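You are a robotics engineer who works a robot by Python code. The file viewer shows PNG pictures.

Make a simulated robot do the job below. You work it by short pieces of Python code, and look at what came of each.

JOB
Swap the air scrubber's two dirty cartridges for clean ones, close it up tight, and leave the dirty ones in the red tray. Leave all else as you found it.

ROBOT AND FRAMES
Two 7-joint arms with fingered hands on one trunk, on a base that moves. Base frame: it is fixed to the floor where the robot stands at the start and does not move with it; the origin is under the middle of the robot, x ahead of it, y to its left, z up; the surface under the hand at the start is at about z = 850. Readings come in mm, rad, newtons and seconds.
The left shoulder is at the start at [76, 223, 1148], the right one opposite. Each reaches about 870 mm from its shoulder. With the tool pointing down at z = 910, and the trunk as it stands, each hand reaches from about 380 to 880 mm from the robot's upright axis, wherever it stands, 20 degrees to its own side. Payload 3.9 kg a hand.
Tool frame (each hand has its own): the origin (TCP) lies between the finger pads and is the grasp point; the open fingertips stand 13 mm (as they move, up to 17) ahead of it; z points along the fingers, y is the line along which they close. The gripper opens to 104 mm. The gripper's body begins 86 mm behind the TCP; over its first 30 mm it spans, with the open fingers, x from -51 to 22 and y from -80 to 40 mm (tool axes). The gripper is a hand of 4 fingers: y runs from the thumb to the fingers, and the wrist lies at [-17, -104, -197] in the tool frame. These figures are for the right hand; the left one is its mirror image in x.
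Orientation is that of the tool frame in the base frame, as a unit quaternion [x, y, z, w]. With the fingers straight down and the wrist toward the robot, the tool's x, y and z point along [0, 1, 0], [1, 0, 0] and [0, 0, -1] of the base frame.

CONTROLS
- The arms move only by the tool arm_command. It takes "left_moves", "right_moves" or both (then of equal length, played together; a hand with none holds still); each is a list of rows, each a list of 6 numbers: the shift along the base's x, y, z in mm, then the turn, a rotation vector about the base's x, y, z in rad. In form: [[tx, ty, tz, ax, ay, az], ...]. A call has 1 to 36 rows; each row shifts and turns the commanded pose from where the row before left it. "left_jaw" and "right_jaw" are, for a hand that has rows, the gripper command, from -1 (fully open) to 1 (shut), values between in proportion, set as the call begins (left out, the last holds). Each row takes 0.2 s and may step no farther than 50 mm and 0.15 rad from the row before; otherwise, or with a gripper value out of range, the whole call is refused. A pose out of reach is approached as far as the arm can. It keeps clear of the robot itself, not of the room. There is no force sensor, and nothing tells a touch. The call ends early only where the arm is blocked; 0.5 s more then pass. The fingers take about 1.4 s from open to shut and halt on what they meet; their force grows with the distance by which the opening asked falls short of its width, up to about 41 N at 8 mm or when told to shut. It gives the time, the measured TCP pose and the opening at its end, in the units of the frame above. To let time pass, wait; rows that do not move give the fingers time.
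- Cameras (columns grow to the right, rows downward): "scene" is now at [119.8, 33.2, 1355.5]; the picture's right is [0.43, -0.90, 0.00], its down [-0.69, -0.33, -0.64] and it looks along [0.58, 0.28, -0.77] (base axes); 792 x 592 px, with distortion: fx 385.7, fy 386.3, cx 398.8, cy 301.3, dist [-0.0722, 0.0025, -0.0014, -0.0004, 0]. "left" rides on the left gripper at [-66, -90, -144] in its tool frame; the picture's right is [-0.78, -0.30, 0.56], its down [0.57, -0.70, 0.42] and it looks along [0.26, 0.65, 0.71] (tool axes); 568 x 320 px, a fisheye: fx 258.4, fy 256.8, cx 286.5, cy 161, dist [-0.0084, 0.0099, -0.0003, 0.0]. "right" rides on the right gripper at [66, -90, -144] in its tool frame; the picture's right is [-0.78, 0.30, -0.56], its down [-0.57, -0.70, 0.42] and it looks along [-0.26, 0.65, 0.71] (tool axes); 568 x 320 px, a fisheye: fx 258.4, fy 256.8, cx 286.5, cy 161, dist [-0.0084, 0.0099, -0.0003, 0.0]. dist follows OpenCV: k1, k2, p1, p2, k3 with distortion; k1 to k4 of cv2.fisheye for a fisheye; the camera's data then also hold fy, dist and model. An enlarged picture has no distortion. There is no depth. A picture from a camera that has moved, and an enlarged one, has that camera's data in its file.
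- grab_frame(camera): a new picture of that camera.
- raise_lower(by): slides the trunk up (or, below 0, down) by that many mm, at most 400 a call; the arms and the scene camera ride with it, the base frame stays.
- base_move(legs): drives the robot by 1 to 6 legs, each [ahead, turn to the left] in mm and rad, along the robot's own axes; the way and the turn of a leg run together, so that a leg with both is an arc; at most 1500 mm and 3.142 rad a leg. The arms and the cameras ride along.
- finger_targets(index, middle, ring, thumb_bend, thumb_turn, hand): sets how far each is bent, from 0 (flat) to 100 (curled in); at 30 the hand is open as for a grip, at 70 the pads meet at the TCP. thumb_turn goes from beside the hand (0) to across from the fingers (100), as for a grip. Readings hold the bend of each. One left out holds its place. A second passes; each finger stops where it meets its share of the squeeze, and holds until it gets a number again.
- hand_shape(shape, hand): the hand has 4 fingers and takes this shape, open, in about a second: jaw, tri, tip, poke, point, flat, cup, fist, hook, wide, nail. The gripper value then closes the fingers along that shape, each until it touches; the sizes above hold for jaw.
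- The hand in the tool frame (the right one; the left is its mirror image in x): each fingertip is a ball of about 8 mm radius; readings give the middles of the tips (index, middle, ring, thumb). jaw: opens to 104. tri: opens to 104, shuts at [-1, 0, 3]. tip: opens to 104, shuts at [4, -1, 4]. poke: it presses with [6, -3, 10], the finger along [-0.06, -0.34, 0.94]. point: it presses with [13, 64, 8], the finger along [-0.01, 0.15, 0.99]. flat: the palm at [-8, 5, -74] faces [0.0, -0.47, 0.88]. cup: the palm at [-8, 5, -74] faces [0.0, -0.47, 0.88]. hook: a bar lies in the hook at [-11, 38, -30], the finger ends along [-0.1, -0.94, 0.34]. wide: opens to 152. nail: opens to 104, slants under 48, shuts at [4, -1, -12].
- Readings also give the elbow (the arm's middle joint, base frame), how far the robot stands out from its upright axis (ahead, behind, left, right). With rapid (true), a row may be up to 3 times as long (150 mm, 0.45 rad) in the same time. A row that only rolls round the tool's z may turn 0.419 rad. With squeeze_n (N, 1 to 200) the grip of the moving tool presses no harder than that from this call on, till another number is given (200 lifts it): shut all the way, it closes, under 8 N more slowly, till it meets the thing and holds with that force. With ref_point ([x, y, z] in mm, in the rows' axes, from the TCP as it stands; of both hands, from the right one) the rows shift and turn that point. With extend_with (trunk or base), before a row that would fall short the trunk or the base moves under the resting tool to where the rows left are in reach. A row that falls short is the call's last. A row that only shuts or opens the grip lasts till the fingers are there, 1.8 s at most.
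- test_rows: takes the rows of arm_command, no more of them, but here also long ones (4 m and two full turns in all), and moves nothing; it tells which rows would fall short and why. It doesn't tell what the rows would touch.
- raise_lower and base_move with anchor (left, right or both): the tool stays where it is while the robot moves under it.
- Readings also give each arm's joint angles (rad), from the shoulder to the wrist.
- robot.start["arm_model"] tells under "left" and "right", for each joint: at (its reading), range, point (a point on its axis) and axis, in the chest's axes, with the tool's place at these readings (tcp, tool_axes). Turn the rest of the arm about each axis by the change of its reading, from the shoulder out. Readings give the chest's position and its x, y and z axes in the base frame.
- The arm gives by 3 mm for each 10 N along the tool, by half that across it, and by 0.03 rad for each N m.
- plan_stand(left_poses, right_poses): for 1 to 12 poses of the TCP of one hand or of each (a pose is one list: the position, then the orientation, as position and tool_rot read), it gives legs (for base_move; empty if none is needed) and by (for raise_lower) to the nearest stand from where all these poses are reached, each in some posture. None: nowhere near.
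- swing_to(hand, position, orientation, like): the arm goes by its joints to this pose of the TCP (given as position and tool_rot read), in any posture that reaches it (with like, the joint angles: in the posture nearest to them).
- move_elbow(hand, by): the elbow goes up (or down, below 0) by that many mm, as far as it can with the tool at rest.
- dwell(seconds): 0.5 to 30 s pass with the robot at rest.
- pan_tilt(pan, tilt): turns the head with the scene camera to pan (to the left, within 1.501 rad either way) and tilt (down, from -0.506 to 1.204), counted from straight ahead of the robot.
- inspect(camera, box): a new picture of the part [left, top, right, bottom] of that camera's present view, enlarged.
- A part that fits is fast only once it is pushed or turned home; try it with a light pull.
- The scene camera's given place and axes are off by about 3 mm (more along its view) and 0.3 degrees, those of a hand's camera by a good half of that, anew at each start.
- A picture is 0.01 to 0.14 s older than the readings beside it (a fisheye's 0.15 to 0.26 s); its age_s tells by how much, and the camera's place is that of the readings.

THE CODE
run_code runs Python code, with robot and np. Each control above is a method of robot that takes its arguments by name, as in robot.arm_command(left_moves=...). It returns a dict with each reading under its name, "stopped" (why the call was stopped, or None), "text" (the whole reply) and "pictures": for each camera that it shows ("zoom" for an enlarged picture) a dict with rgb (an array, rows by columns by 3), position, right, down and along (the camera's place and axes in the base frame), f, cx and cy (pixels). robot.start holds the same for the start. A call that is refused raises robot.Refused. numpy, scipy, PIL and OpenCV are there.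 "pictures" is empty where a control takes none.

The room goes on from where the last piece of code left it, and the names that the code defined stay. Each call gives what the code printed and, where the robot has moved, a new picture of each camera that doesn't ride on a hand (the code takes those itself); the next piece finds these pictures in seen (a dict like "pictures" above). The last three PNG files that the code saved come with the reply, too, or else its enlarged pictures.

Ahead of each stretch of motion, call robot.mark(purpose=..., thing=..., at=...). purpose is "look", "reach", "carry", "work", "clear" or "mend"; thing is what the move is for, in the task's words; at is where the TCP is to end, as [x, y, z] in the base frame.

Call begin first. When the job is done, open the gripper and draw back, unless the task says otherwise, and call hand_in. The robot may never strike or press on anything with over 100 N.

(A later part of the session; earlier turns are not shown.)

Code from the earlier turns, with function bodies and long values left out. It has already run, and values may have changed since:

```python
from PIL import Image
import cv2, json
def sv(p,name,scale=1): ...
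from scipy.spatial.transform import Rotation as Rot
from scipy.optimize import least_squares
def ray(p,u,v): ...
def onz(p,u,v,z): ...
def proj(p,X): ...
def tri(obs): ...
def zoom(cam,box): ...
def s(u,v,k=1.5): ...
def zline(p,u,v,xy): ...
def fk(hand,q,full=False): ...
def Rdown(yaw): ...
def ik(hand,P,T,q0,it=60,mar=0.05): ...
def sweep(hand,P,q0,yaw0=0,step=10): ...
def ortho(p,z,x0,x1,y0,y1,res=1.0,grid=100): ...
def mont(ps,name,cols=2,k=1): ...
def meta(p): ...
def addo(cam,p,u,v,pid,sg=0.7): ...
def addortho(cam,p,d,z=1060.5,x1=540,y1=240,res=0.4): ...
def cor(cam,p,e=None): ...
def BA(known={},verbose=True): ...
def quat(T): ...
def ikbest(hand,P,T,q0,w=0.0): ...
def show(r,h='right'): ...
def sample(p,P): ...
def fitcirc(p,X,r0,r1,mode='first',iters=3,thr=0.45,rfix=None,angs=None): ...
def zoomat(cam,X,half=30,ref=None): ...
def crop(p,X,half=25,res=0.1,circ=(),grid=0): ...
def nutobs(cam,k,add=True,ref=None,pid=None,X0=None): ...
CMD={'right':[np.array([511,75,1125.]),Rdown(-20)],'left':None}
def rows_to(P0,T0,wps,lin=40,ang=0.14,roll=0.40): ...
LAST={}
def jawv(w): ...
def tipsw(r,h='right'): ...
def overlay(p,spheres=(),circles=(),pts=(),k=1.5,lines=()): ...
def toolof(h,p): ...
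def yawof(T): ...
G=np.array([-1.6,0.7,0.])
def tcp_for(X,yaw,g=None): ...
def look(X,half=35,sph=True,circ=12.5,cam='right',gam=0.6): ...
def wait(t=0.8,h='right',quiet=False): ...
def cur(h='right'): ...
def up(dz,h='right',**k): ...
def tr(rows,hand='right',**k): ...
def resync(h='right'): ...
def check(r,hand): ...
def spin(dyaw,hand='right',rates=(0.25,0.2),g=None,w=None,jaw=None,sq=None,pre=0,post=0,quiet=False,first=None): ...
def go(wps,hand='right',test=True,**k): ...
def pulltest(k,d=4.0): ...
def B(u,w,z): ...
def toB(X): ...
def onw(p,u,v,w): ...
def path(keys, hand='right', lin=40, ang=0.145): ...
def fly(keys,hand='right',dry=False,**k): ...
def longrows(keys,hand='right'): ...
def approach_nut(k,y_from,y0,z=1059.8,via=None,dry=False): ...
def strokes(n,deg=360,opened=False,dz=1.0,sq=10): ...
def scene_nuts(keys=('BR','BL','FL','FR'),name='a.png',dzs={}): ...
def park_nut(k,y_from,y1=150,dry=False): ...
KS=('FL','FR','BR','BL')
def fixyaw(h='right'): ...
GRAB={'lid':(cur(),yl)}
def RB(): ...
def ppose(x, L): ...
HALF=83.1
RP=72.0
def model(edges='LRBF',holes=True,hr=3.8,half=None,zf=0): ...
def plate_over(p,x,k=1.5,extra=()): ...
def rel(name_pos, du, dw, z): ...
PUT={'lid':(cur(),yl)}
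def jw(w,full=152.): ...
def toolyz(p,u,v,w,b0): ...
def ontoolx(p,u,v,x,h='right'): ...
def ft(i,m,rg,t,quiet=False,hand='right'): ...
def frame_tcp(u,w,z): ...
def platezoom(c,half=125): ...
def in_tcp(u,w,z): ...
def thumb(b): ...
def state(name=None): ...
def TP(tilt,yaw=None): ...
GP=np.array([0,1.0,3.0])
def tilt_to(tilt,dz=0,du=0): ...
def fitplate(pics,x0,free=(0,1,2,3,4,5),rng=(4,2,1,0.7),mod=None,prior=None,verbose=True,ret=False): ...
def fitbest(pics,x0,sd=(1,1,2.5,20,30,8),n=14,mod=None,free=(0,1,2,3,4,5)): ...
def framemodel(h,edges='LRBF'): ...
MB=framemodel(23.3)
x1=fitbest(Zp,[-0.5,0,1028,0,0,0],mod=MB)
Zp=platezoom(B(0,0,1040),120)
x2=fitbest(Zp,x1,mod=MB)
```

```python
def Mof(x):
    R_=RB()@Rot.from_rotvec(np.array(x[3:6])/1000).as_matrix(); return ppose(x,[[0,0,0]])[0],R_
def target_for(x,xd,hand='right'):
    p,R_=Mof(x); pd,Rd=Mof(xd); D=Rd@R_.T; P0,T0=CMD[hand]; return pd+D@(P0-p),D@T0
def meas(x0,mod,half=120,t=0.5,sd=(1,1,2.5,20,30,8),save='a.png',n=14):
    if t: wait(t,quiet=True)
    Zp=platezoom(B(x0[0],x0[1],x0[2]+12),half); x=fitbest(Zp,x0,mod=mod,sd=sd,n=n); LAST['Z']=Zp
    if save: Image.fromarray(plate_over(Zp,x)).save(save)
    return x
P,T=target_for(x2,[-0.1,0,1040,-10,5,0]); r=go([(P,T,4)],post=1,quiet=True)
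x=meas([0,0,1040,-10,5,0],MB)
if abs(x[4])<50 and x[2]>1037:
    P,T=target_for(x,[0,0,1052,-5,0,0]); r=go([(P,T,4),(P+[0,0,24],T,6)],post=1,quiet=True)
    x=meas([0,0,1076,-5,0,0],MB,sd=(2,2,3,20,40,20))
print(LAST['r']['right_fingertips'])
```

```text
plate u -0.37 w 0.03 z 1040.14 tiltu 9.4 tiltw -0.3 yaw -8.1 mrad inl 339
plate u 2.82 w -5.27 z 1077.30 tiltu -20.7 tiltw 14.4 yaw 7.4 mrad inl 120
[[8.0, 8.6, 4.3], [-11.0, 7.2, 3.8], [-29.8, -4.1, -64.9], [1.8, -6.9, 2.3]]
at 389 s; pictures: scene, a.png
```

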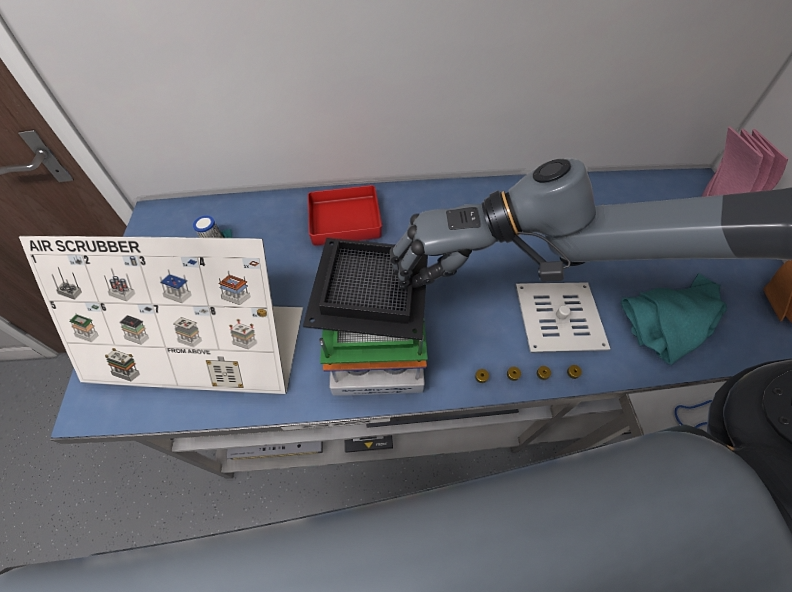

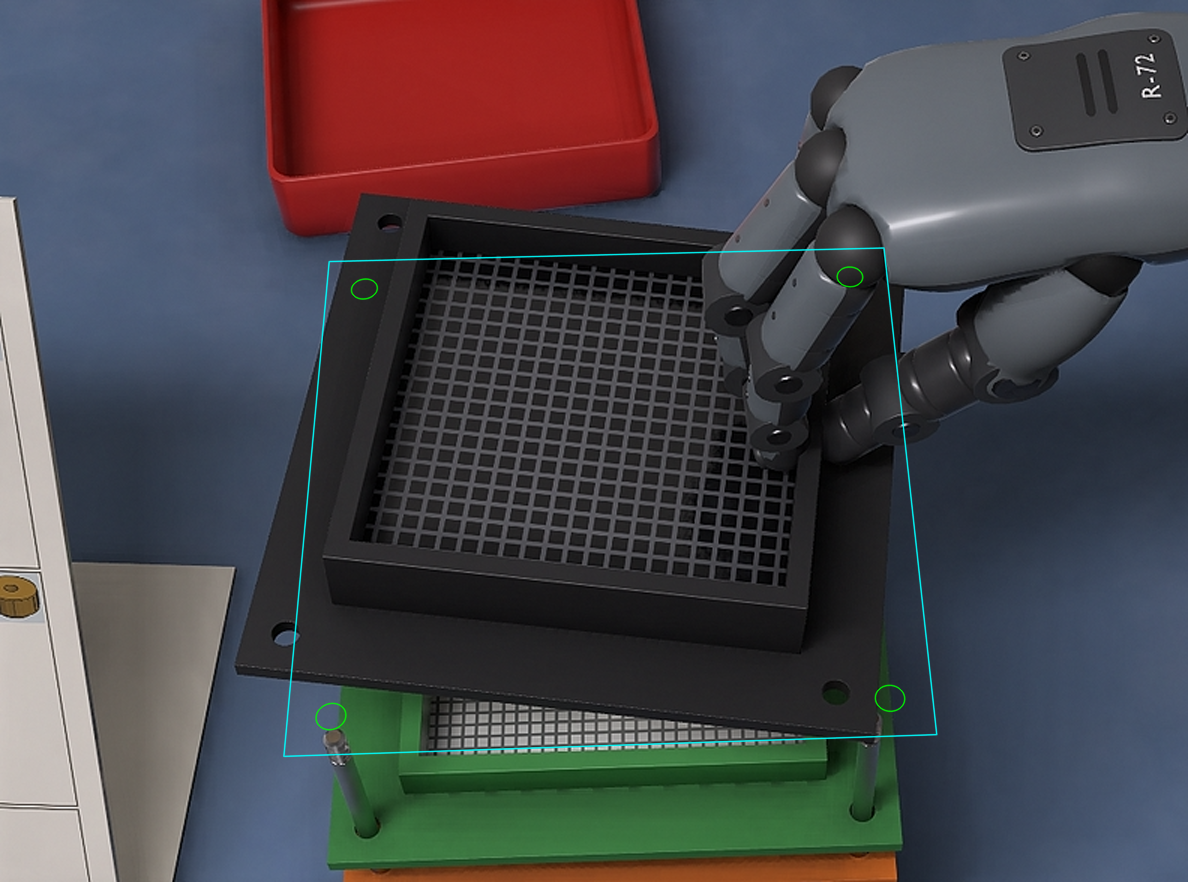

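```python
def pnp(p,pts,x0):
    # pts: list of (local xyz, u, v) in 1.5x picture
    L=np.array([q[0] for q in pts],float); uv=np.array([s(q[1],q[2]) for q in pts])
    so=least_squares(lambda x:(proj(p,ppose(x,L))-uv).ravel(),x0,x_scale=[1,1,1,10,10,10]); print('pnp',so.x,'res',np.abs(so.fun).max()); return so.x
Zp=LAST['Z']
x=pnp(Zp,[((-72,72,0),390,222),((-72,-72,0),285,633),((72,-72,0),835,691),((-83,-83,0),236,666),((-83,83,0),361,194),((-62,-62,23.3),323,556),((62,-62,23.3),807,607)],[0,8,1076,0,0,-140])
x=fitbest(Zp,x,mod=MB,sd=(.5,.5,1,10,10,5),n=6)
x=meas(x,MB,t=1.5,sd=(.5,.5,1,10,10,5),n=6); print(LAST['r']['right_fingertips'],LAST['r']['right_joint angles'])
def inhand(x,hand='right'):
    p,R_=Mof(x); P0,T0=CMD[hand]; return T0.T@(p-P0),T0.T@R_
print(inhand(x))
```

```text
pnp [  -0.57    7.34 1078.38  -16.57   51.78 -128.27] res 1.1555789575272968
plate u -0.60 w 6.65 z 1079.08 tiltu -18.2 tiltw 52.4 yaw -129.8 mrad inl 354
plate u -0.64 w 6.35 z 1079.02 tiltu -15.2 tiltw 52.0 yaw -124.2 mrad inl 341
[[8.0, 8.6, 4.3], [-11.0, 7.2, 3.8], [-29.8, -4.1, -64.9], [0.6, -6.9, 2.0]] [1.037, 1.543, -1.583, 2.108, -0.227, 0.487, 1.286]
(array([-7.96, 47.57, 41.96]), array([[ 0.13, -0.99, -0.01],
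       [-0.92, -0.13,  0.36],
       [-0.36, -0.04, -0.93]]))
at 391 s; pictures: scene, a.png
```

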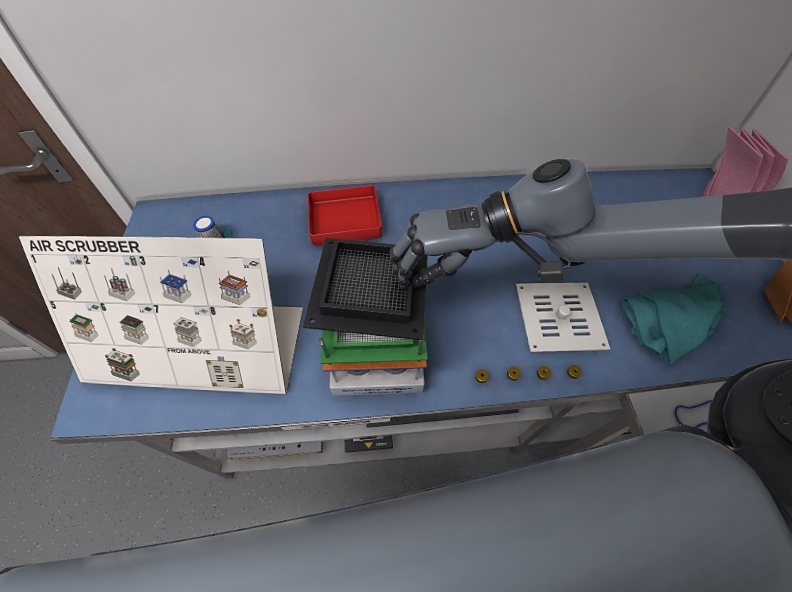

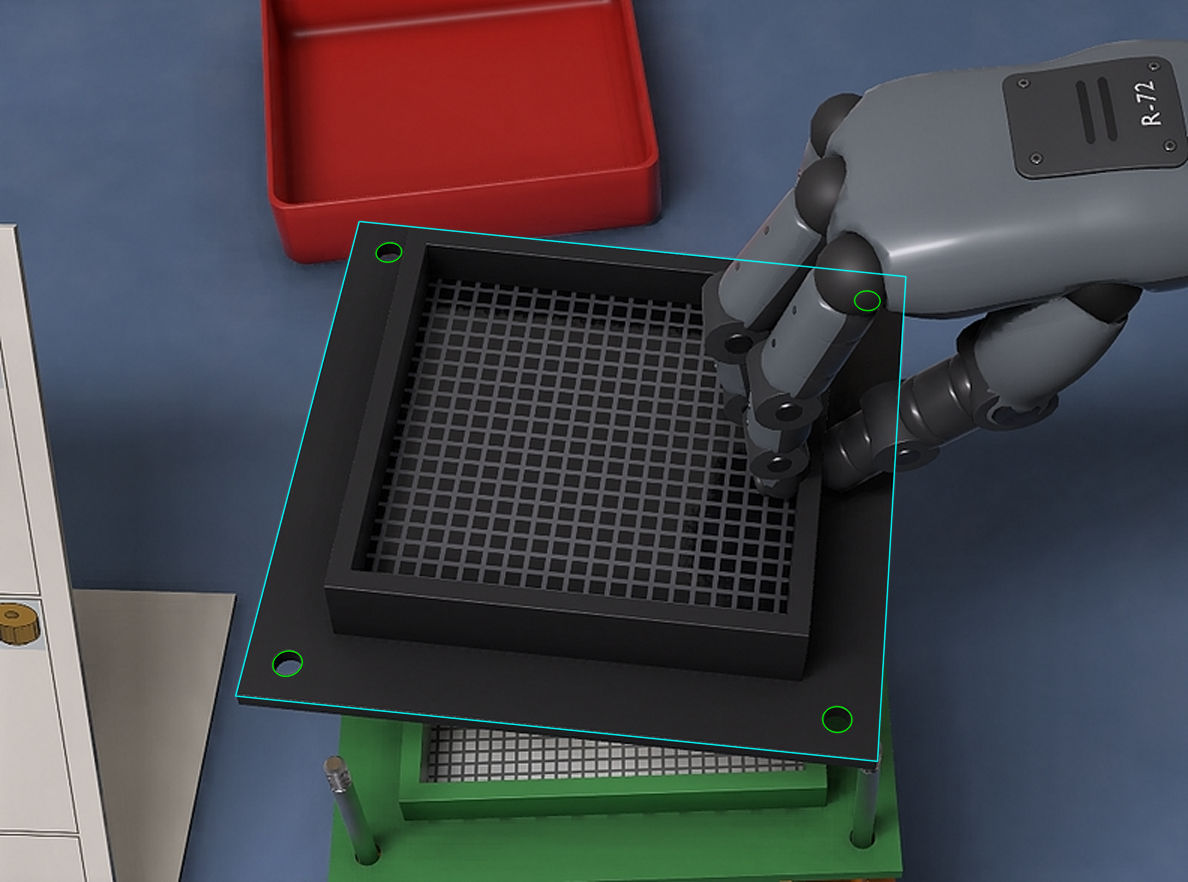

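```python
def spline(keys,vmax=28,acc=7,wt=300.):
    # keys: array of 6-vectors (mm, mrad); returns smooth samples with eased speed
    K=np.array(keys,float); seg=np.linalg.norm(np.diff(K,axis=0)*[1,1,1,wt/1000,wt/1000,wt/1000],axis=1); S=np.r_[0,np.cumsum(seg)]; Ltot=S[-1]
    n=max(1,int(np.ceil(Ltot/vmax)))
    while True:
        v=np.minimum(np.minimum(acc*(np.arange(n)+0.7),acc*(n-np.arange(n)-0.3)),vmax)
        if v.sum()>=Ltot: break
        n+=1
    ss=np.cumsum(v)/v.sum()*Ltot
    Q=np.vstack([K[0],np.stack([np.interp(ss,S,K[:,j]) for j in range(6)],1)])
    Q2=Q.copy(); Q2[1:-1]=0.25*Q[:-2]+0.5*Q[1:-1]+0.25*Q[2:]
    return Q2[1:]
def carry(x,keys,hand='right',vmax=28,acc=7,dry=False,post=1):
    Q=spline([x]+keys,vmax,acc); w=[(*target_for(x,q,hand),50) for q in Q]
    rows,_,_=rows_to(*CMD[hand],w,50,0.15); assert len(rows)+post<=36,len(rows)
    if dry: return len(rows),tr(rows,hand)[1].split('\n')[0]
    return go(w,hand,ang=0.15,post=post,quiet=True)
A=(208,72); ZBENCH=849.0
keys=[[20,10,1095,0,20,-60],[180,55,1095,0,15,0],[205,70,1050,0,10,0],[208,72,876,0,10,0]]
print(carry(x,keys,dry=True))
r=carry(x,keys); show(r)
x=meas([208,72,876,0,10,0],MB,sd=(2,2,3,20,40,30),n=25)
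```

```text
(19, 'every row is in reach')
t 394.9 stop None pos [555.5, -116.4, 898.4] yaw 109.93 zax [-114.7  348.8] w 0.6 tips [[7.0, 8.9, 4.0], [-11.0, 7.2, 3.8], [-29.8, -4.1, -64.9], [0.4, -7.7, 2.0]] q [0.757, 1.208, -1.667, 1.115, -0.075, 1.147, 0.719] elb [379.1, -349.8, 1272.7] chest [0.8, 0.2, 1348.5]
plate u 207.63 w 71.44 z 879.64 tiltu 8.2 tiltw 24.2 yaw 13.9 mrad inl 303
at 395 s; pictures: scene, a.png
```

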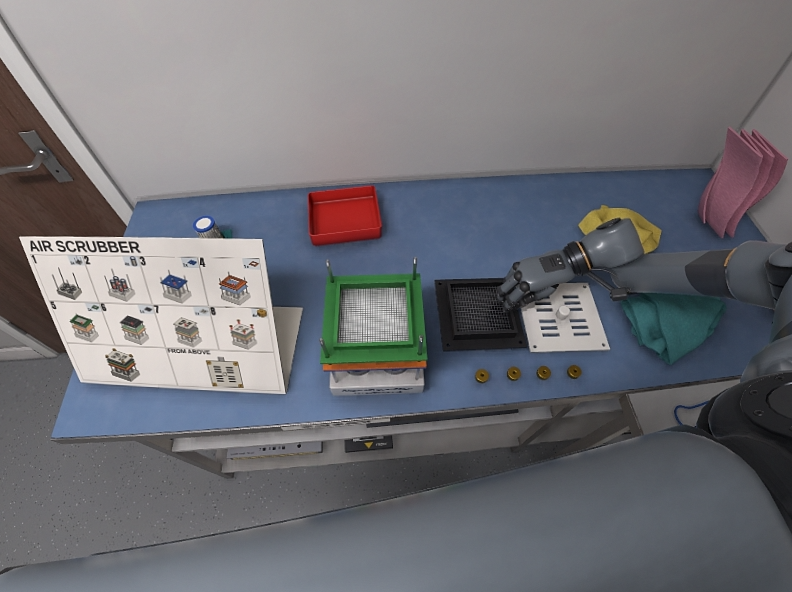

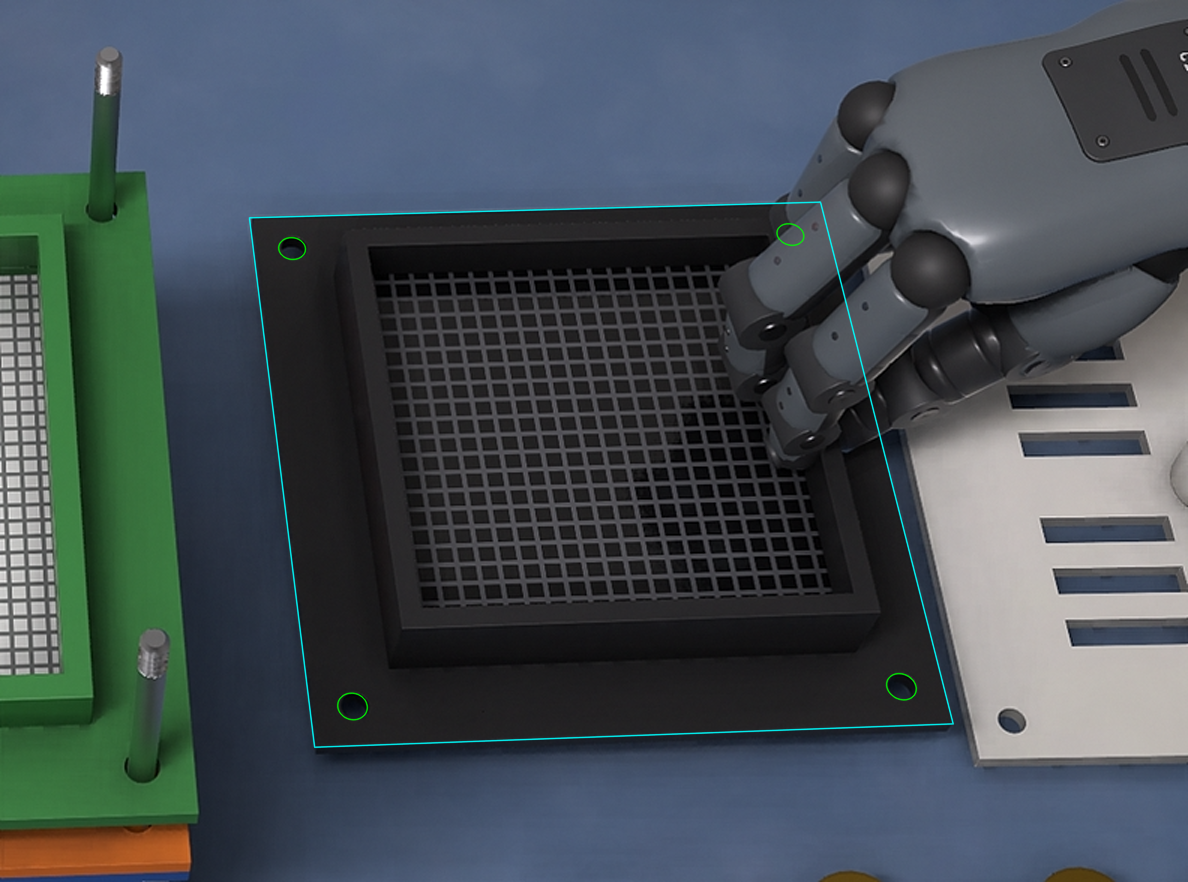

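```python
Zl=platezoom(B(390,72,860),130); xl=fitbest(Zl,[389.5,72,854,0,0,0],n=8)
r=carry(x,[[208,72,xl[2]-0.5,0,0,0]],vmax=8,acc=3); show(r)
robot.mark(purpose='clear',thing='black filter frame',at=[float(v) for v in cur()+[0,0,40]])
r=go([],w=28,quiet=True)
xb=meas([208,72,854,0,0,0],MB,n=6); PUT['black']=(cur(),CMD['right'][1].copy(),xb)
MG=framemodel(13.8)
xg=meas([0,0,999,0,0,0],MG,t=0,n=6,save='b.png'); Zp=LAST['Z']
```

```text
plate u 389.74 w 71.25 z 854.79 tiltu -0.2 tiltw 2.3 yaw -17.9 mrad inl 266
t 397.1 stop None pos [554.7, -114.8, 875.6] yaw 109.04 zax [-114.6  326.1] w 0.6 tips [[7.0, 8.9, 4.0], [-11.0, 7.2, 3.8], [-29.8, -4.1, -64.9], [-0.1, -8.0, 1.1]] q [0.759, 1.152, -1.714, 1.054, -0.044, 1.133, 0.703] elb [382.4, -340.9, 1263.3] chest [0.3, 0.6, 1348.5]
plate u 207.73 w 71.14 z 855.56 tiltu -3.3 tiltw -1.2 yaw 17.1 mrad inl 308
plate u 0.00 w 0.24 z 999.65 tiltu 1.8 tiltw -2.8 yaw -1.1 mrad inl 310
at 399 s; pictures: scene, a.png, b.png
```

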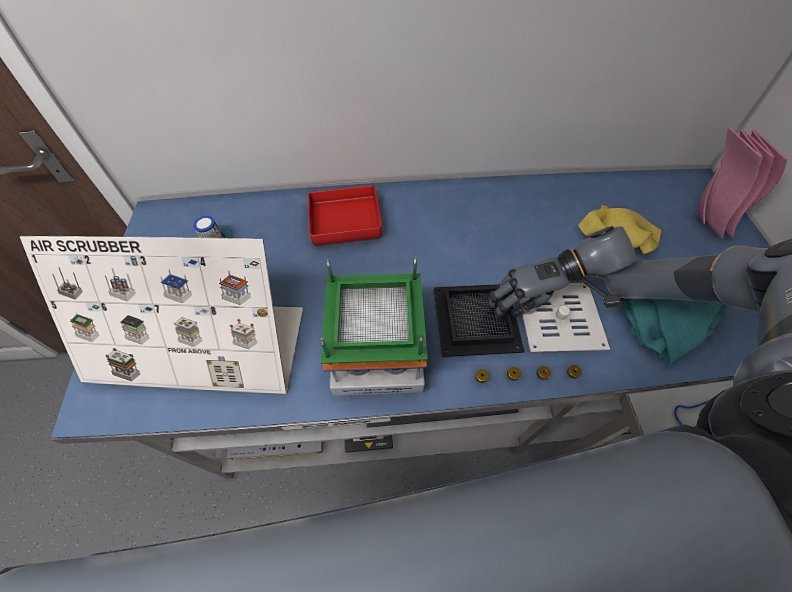

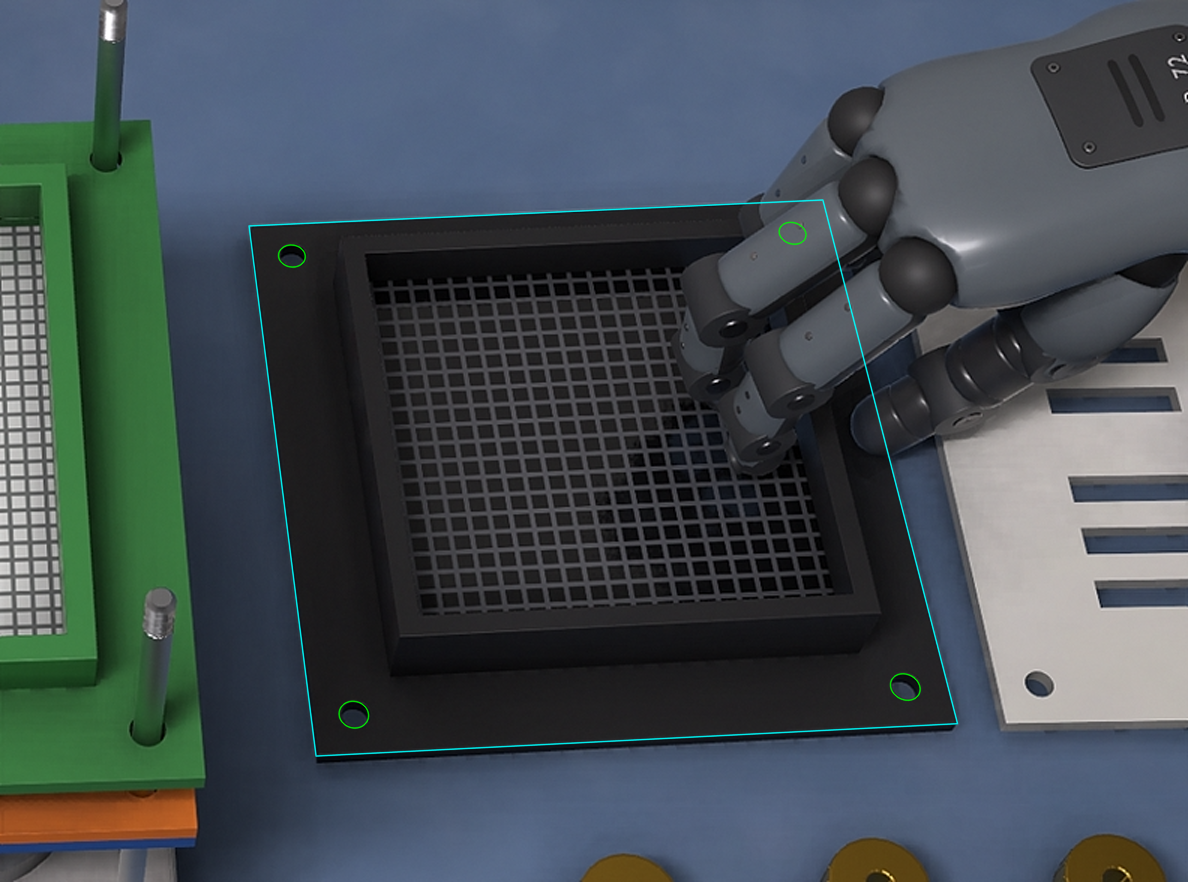

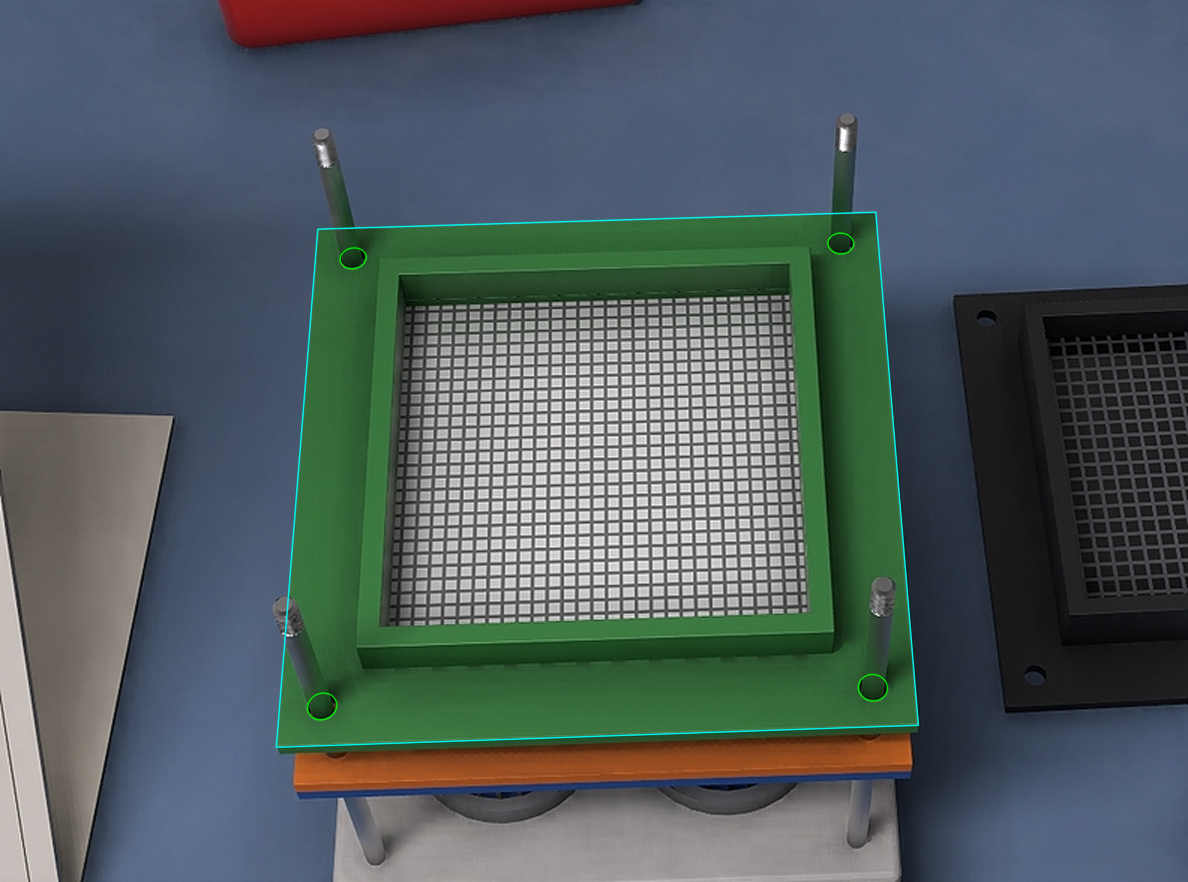

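```python
import inspect as _i
print(GP,G,KS,PUT,GRAB, HALF,RP)
p=robot.grab_frame(camera='scene')['pictures']['scene']
Image.fromarray(p['rgb']).resize((1584,1184)).save('a.png')
```

```text
[0. 1. 3.] [-1.6  0.7  0. ] ('FL', 'FR', 'BR', 'BL') {'lid': (array([ 578.65, -236.24,  867.5 ]), 131.21953689435907), 'black': (array([ 553.3 , -116.26,  873.58]), array([[-0.94, -0.31, -0.11],
       [-0.33,  0.89,  0.33],
       [ 0.  ,  0.35, -0.94]]), array([207.73,  71.14, 855.56,  -3.29,  -1.25,  17.1 ]))} {'lid': (array([ 425.2 ,  129.47, 1060.  ]), 131.21953689435907)} 83.1 72.0
at 399 s; pictures: a.png
```

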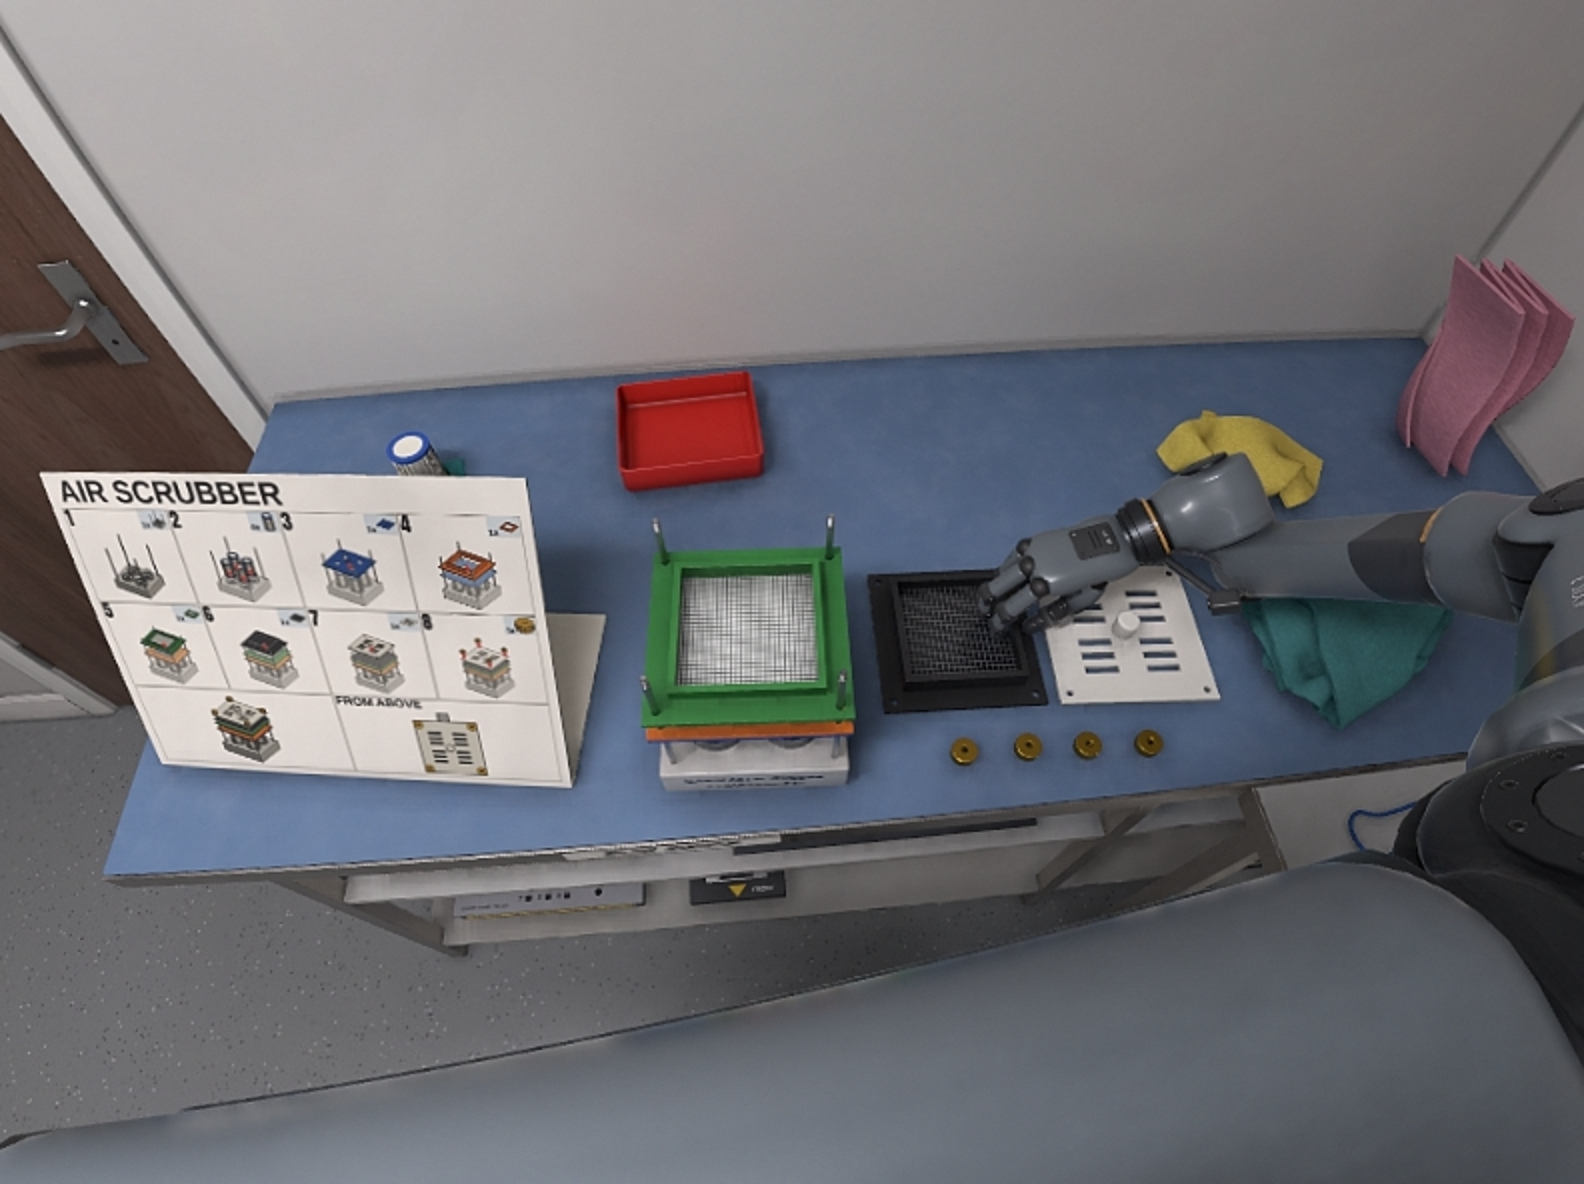

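```python
xg=meas([0,0.2,999.6,0,0,0],MG,t=0)
r=LAST['r']; print({k:r[k] for k in r if k not in('text','pictures')})
print(toB(cur()), yawof(CMD['right'][1]))
```

```text
plate u -0.03 w 0.33 z 999.60 tiltu 3.2 tiltw -2.7 yaw -1.1 mrad inl 321
{'stopped': None, 'time_s': 399.3, 'left_position': [249.1, 551.7, 1378.1], 'left_tool_rot': [0.559, 0.829, -0.001, 0.0], 'left_gripper_width': 103.7, 'left_shape': 'jaw', 'left_bend': [30.0, 30.0, 30.0, 30.0, 98.0], 'left_fingertips': [[-11.9, 58.6, 3.9], [10.5, 59.9, 3.9], [36.0, 59.5, 0.4], [0.0, -59.7, 0.9]], 'left_joint angles': [0.283, 1.246, 0.616, 2.159, 1.395, -1.936, 0.468], 'left_elbow': [-54.8, 515.5, 1284.6], 'right_position': [552.4, -117.4, 875.8], 'right_tool_rot': [-0.163, 0.971, 0.173, -0.03], 'right_gripper_width': 29.9, 'right_shape': 'tri', 'right_bend': [60.0, 59.0, 95.0, 58.0, 100.0], 'right_fingertips': [[9.1, 21.7, 4.2], [-11.0, 21.7, 3.6], [-30.1, -7.4, -54.2], [0.0, -22.2, 1.9]], 'right_joint angles': [0.759, 1.152, -1.712, 1.058, -0.045, 1.129, 0.703], 'right_elbow': [382.4, -340.9, 1263.3], 'trunk travel left (down, up)': [-800.0, 140.0], 'robot x, y, heading': [1.5, 0.3, 0.386], 'stands out': [529.0, 244.0, 574.0, 549.0], 'chest position': [-1.5, 0.4, 1348.0], 'chest axes': [[0.9271, 0.3748, 0.0003], [-0.3748, 0.9271, -0.0005], [-0.0005, 0.0003, 1.0]], 'head pan, tilt': [-0.202, 0.998]}
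[268.14  71.7  873.58] 109.13344548443862
at 399 s; pictures: a.png
```

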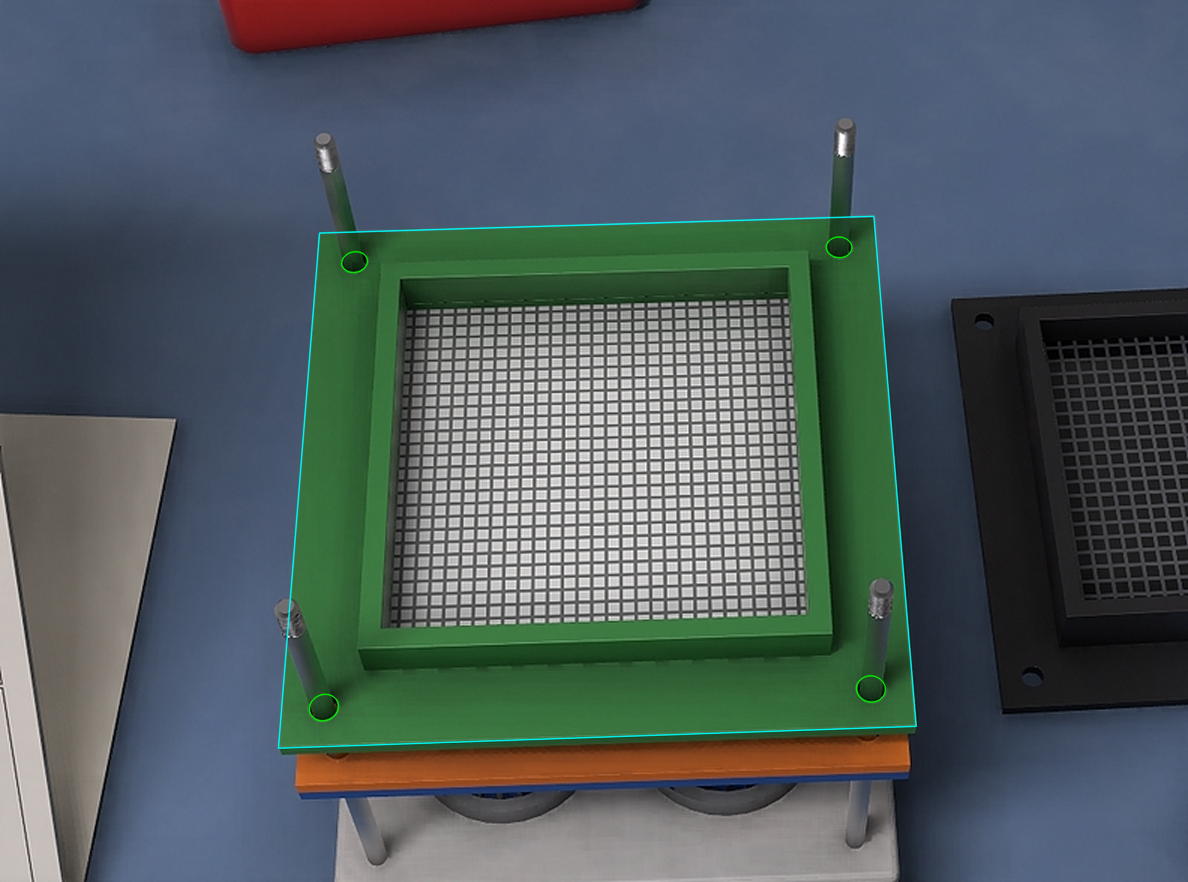

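```python
from scipy.spatial.transform import Slerp
def flowpts(keys,hand='right',lin=40,ang=0.14):
    P,T=CMD[hand]; Ps=[np.array(P,float)]; Ts=[T]
    for k in keys:
        P1=np.array(k[0],float); T1=Ts[-1] if k[1] is None else (Rdown(k[1]) if np.isscalar(k[1]) else k[1]); l=k[2] if len(k)>2 else lin
        P0,T0=Ps[-1],Ts[-1]; rv=Rot.from_matrix(T1@T0.T).as_rotvec()
        n=max(1,int(np.ceil(np.linalg.norm(P1-P0)/l-1e-6)),int(np.ceil(np.linalg.norm(rv)/ang-1e-6)))
        for i in range(1,n+1): Ps.append(P0+(P1-P0)*i/n); Ts.append(Rot.from_rotvec(rv*i/n).as_matrix()@T0)
    out=[]
    for i in range(1,len(Ps)):
        if i==len(Ps)-1: out.append((Ps[i],Ts[i],50)); continue
        rv=0.25*(Rot.from_matrix(Ts[i-1]@Ts[i].T).as_rotvec()+Rot.from_matrix(Ts[i+1]@Ts[i].T).as_rotvec())
        out.append((0.25*Ps[i-1]+0.5*Ps[i]+0.25*Ps[i+1],Rot.from_rotvec(rv).as_matrix()@Ts[i],50))
    return out
def flow(keys,hand='right',dry=False,lin=40,**k):
    w=flowpts(keys,hand,lin)
    if dry:
        rows,_,_=rows_to(*CMD[hand],w[:36],50,0.15); return len(w),tr(rows,hand)[1].split('\n')[0]
    while len(w)>36-k.get('pre',0)-k.get('post',0):
        go(w[:30],hand,ang=0.15,quiet=True,**{a:b for a,b in k.items() if a in('w','jaw','sq','pre')}); w=w[30:]; k.pop('pre',None)
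    return go(w,hand,ang=0.15,**k)
YG=108.
keys=[(B(266,71.5,905),TP(19,109),16),(B(205,30,1010),TP(13,YG)),(B(130,2,1048),TP(9,YG)),(B(62,-1,1042),TP(8,YG),30),(B(58.3,-1,1028),TP(8,YG),10),(B(58.3,-1,1013),TP(8,YG),6)]
print(flow(keys,dry=True))
robot.mark(purpose='reach',thing='green frame',at=[float(x) for x in B(58.3,-1,1013)])
r=flow(keys,post=1)
wait(0.5,quiet=True); state()
Z=platezoom(B(50,0,1010),60)
mont([overlay(Z,[(t,8) for t in tipsw(LAST['r'])],k=1),cv2.resize(look(B(59,0,1010),45,circ=0),None,fx=0.66,fy=0.66)],'a.png',2)
```

```text
(17, 'every row is in reach')
t 403.3 stop None pos [438.3, 71.2, 1014.9] yaw 107.64 zax [-39.9 127.1] w 28.8 tips [[9.1, 21.7, 4.2], [-11.0, 21.7, 3.6], [-30.1, -7.4, -54.2], [-0.1, -21.6, 3.3]] q [1.246, 1.326, -1.819, 1.925, -0.63, 0.464, 1.63] elb [403.6, -332.5, 1367.0] chest [0.5, 0.1, 1345.0]
[60.0, 59.0, 95.0, 59.0, 100.0] [[  39.28  -11.7  1013.32]
 [  37.49    8.32 1013.93]
 [  72.1    30.71 1067.35]
 [  81.27    1.46 1008.45]] tcp [  60.41   -0.59 1014.6 ] cmd [  58.3   -1.  1013. ]
cam tcp [  57.56    1.38 1014.21] cam in cmd frame [  64.39  -88.87 -146.39]
tool [ 439.72   74.5  1014.21] yaw 107.84 [-40.9  125.11] cmd [ 437.55   73.27 1013.  ]
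at 404 s; pictures: scene, a.png
```

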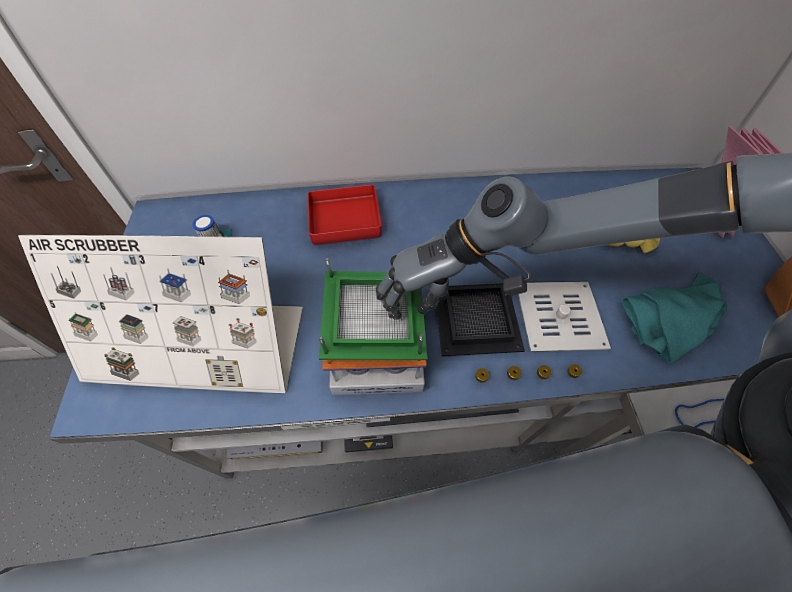

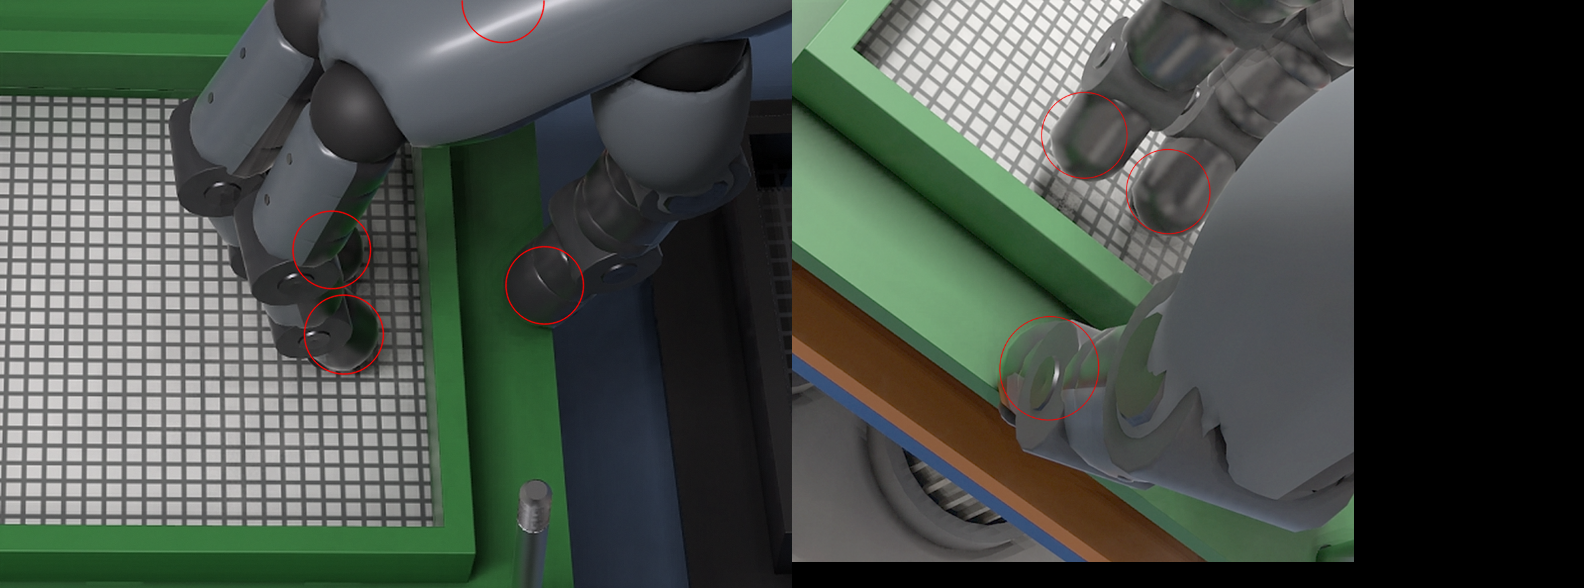

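```python
go([(B(58.3,-1,1010.8),TP(3,YG),3)],ang=0.05,quiet=True)
r=go([],jaw=1,sq=200,quiet=True); state()
robot.mark(purpose='carry',thing='green frame off the rods',at=[float(x) for x in B(58.3,-1,1075)])
YF=YG
r=tilt_to(8,dz=7)
x=meas([0,0.2,1003,0,-50,0],MG,sd=(1,1,2.5,20,40,8)); state()
```

```text
[68.0, 69.0, 95.0, 70.0, 100.0] [[  51.15   -8.92 1009.5 ]
 [  49.79   10.64 1009.67]
 [  68.15   31.63 1066.77]
 [  71.63    2.58 1007.59]] tcp [  61.      0.71 1013.  ] cmd [  58.3   -1.  1010.8]
cam tcp [  58.59    0.53 1012.63] cam in cmd frame [  65.46  -89.51 -147.29]
plate u -0.12 w 0.53 z 1008.78 tiltu 15.6 tiltw 97.5 yaw 1.8 mrad inl 290
[69.0, 70.0, 100.0, 71.0, 100.0] [[  51.64   -9.56 1014.75]
 [  53.31   10.29 1015.62]
 [  72.24   31.63 1079.96]
 [  68.39    1.89 1014.77]] tcp [  61.69    0.15 1017.3 ] cmd [  58.55   -0.97 1017.69]
cam tcp [  59.44   -0.08 1015.4 ] cam in cmd frame [  65.87  -91.04 -143.07]
at 408 s; pictures: scene, a.png
```

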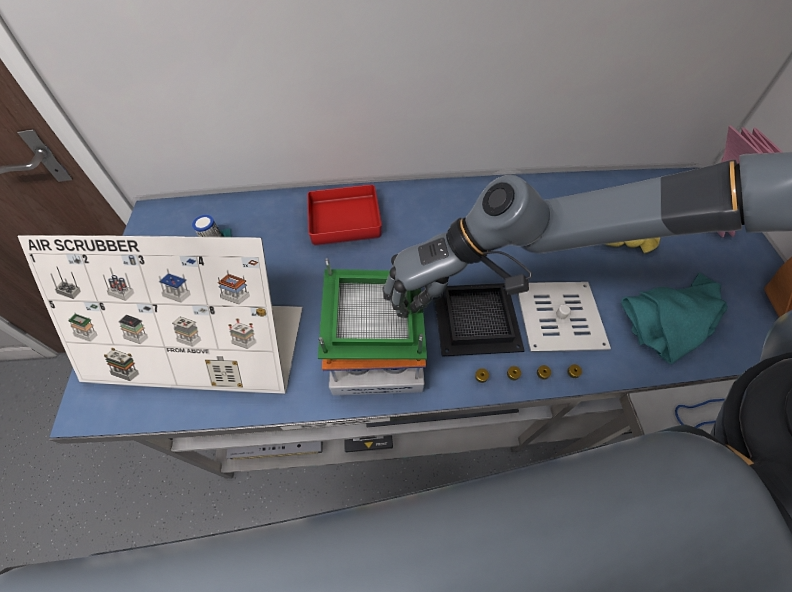

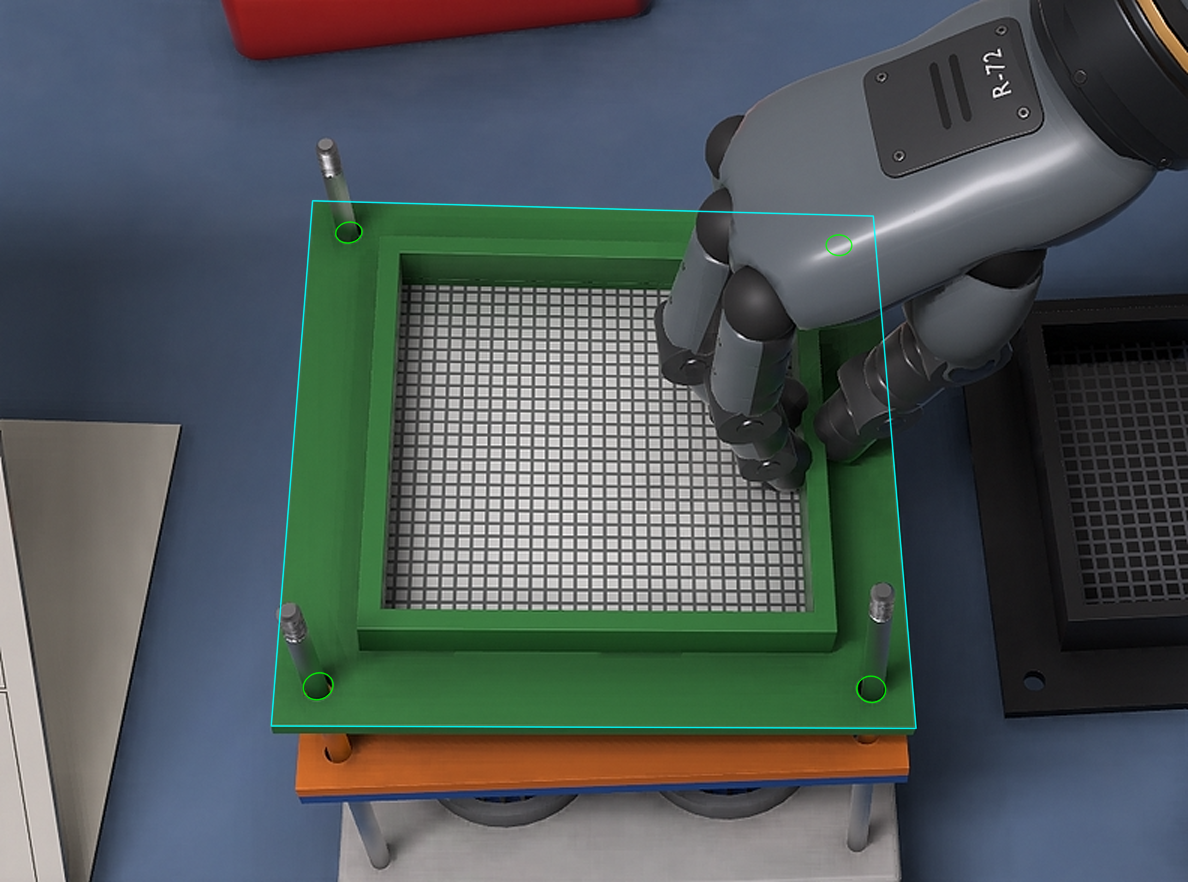

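```python
r=LAST['r']; print(r['right_fingertips'],r['right_gripper_width'],r['right_bend']); show(r)
Z=platezoom(B(59,0,1015),32)
mont([overlay(Z,[(t,8) for t in tipsw(LAST['r'])],k=1),cv2.resize(look(B(59,0,1013),30,circ=0),None,fx=0.8,fy=0.8)],'a.png',2)
```

```text
[[8.7, 10.5, 4.0], [-10.9, 7.1, 2.6], [-30.1, -5.1, -64.0], [-1.1, -7.1, 1.6]] 0.1 [69.0, 70.0, 100.0, 71.0, 100.0]
t 407.6 stop None pos [439.4, 70.2, 1017.3] yaw 107.74 zax [-43.7 124.4] w 0.1 tips [[8.7, 10.5, 4.0], [-10.9, 7.1, 2.6], [-30.1, -5.1, -64.0], [-1.1, -7.1, 1.6]] q [1.251, 1.333, -1.82, 1.93, -0.634, 0.468, 1.635] elb [404.0, -334.6, 1366.5] chest [0.9, -0.4, 1346.1]
tool [ 438.69   72.35 1015.4 ] yaw 107.92 [-41.55 125.95] cmd [ 437.63   73.03 1017.69]
at 408 s; pictures: a.png
```

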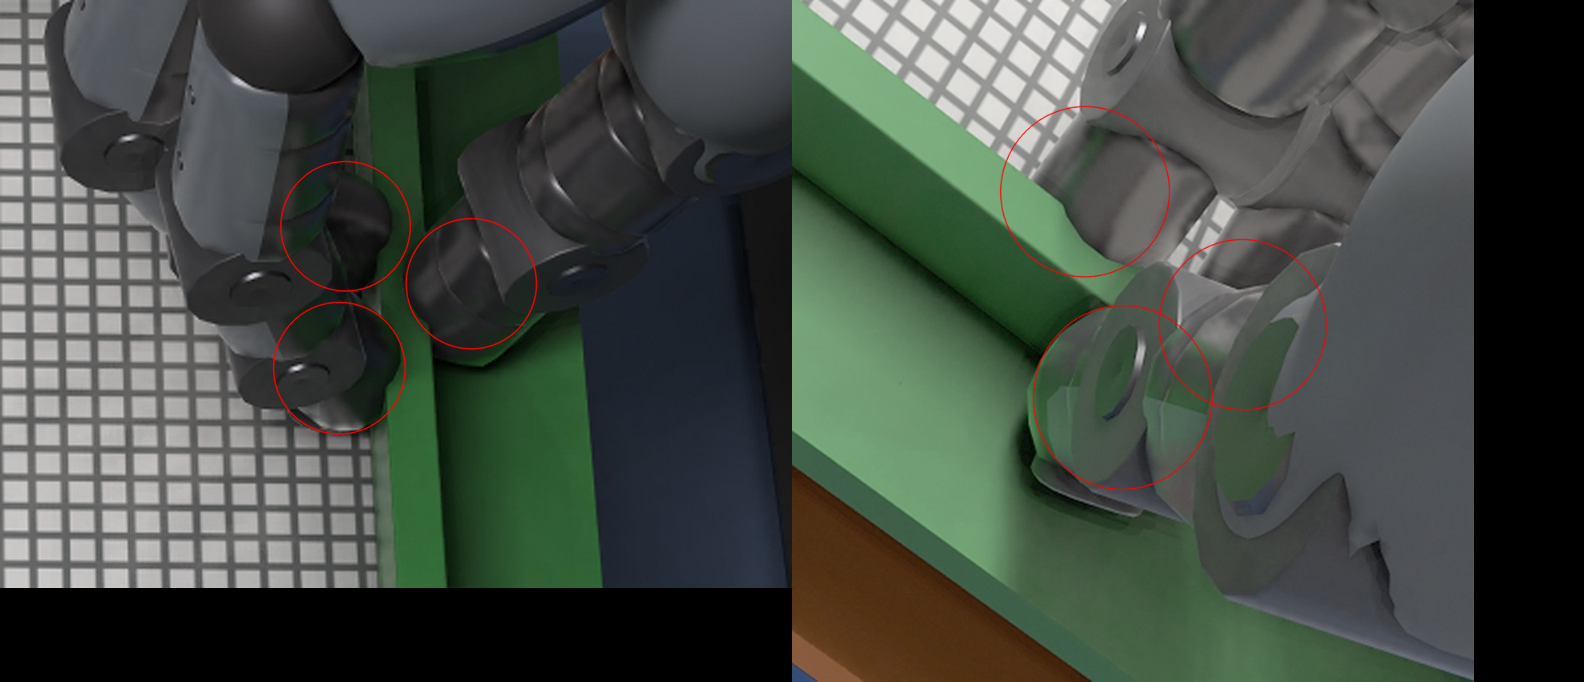

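```python
r=tilt_to(3.5,dz=8)
x=meas([0,0.2,1012,0,15,0],MG,sd=(1,1,2.5,20,40,8)); state(); print(LAST['r']['right_fingertips'])
```

```text
plate u -0.84 w 0.60 z 1012.97 tiltu 24.1 tiltw 11.0 yaw -0.2 mrad inl 275
[69.0, 70.0, 100.0, 71.0, 100.0] [[  50.08   -9.71 1022.67]
 [  51.82   10.12 1023.85]
 [  66.41   30.73 1089.54]
 [  65.83    1.73 1023.72]] tcp [  60.     -0.09 1026.  ] cmd [  58.33   -1.   1025.79]
cam tcp [  59.29    0.62 1025.33] cam in cmd frame [  65.44  -91.27 -144.45]
[[8.7, 10.5, 4.0], [-10.9, 7.1, 2.6], [-30.1, -5.1, -64.0], [-1.3, -6.1, 1.9]]
at 409 s; pictures: scene, a.png
```

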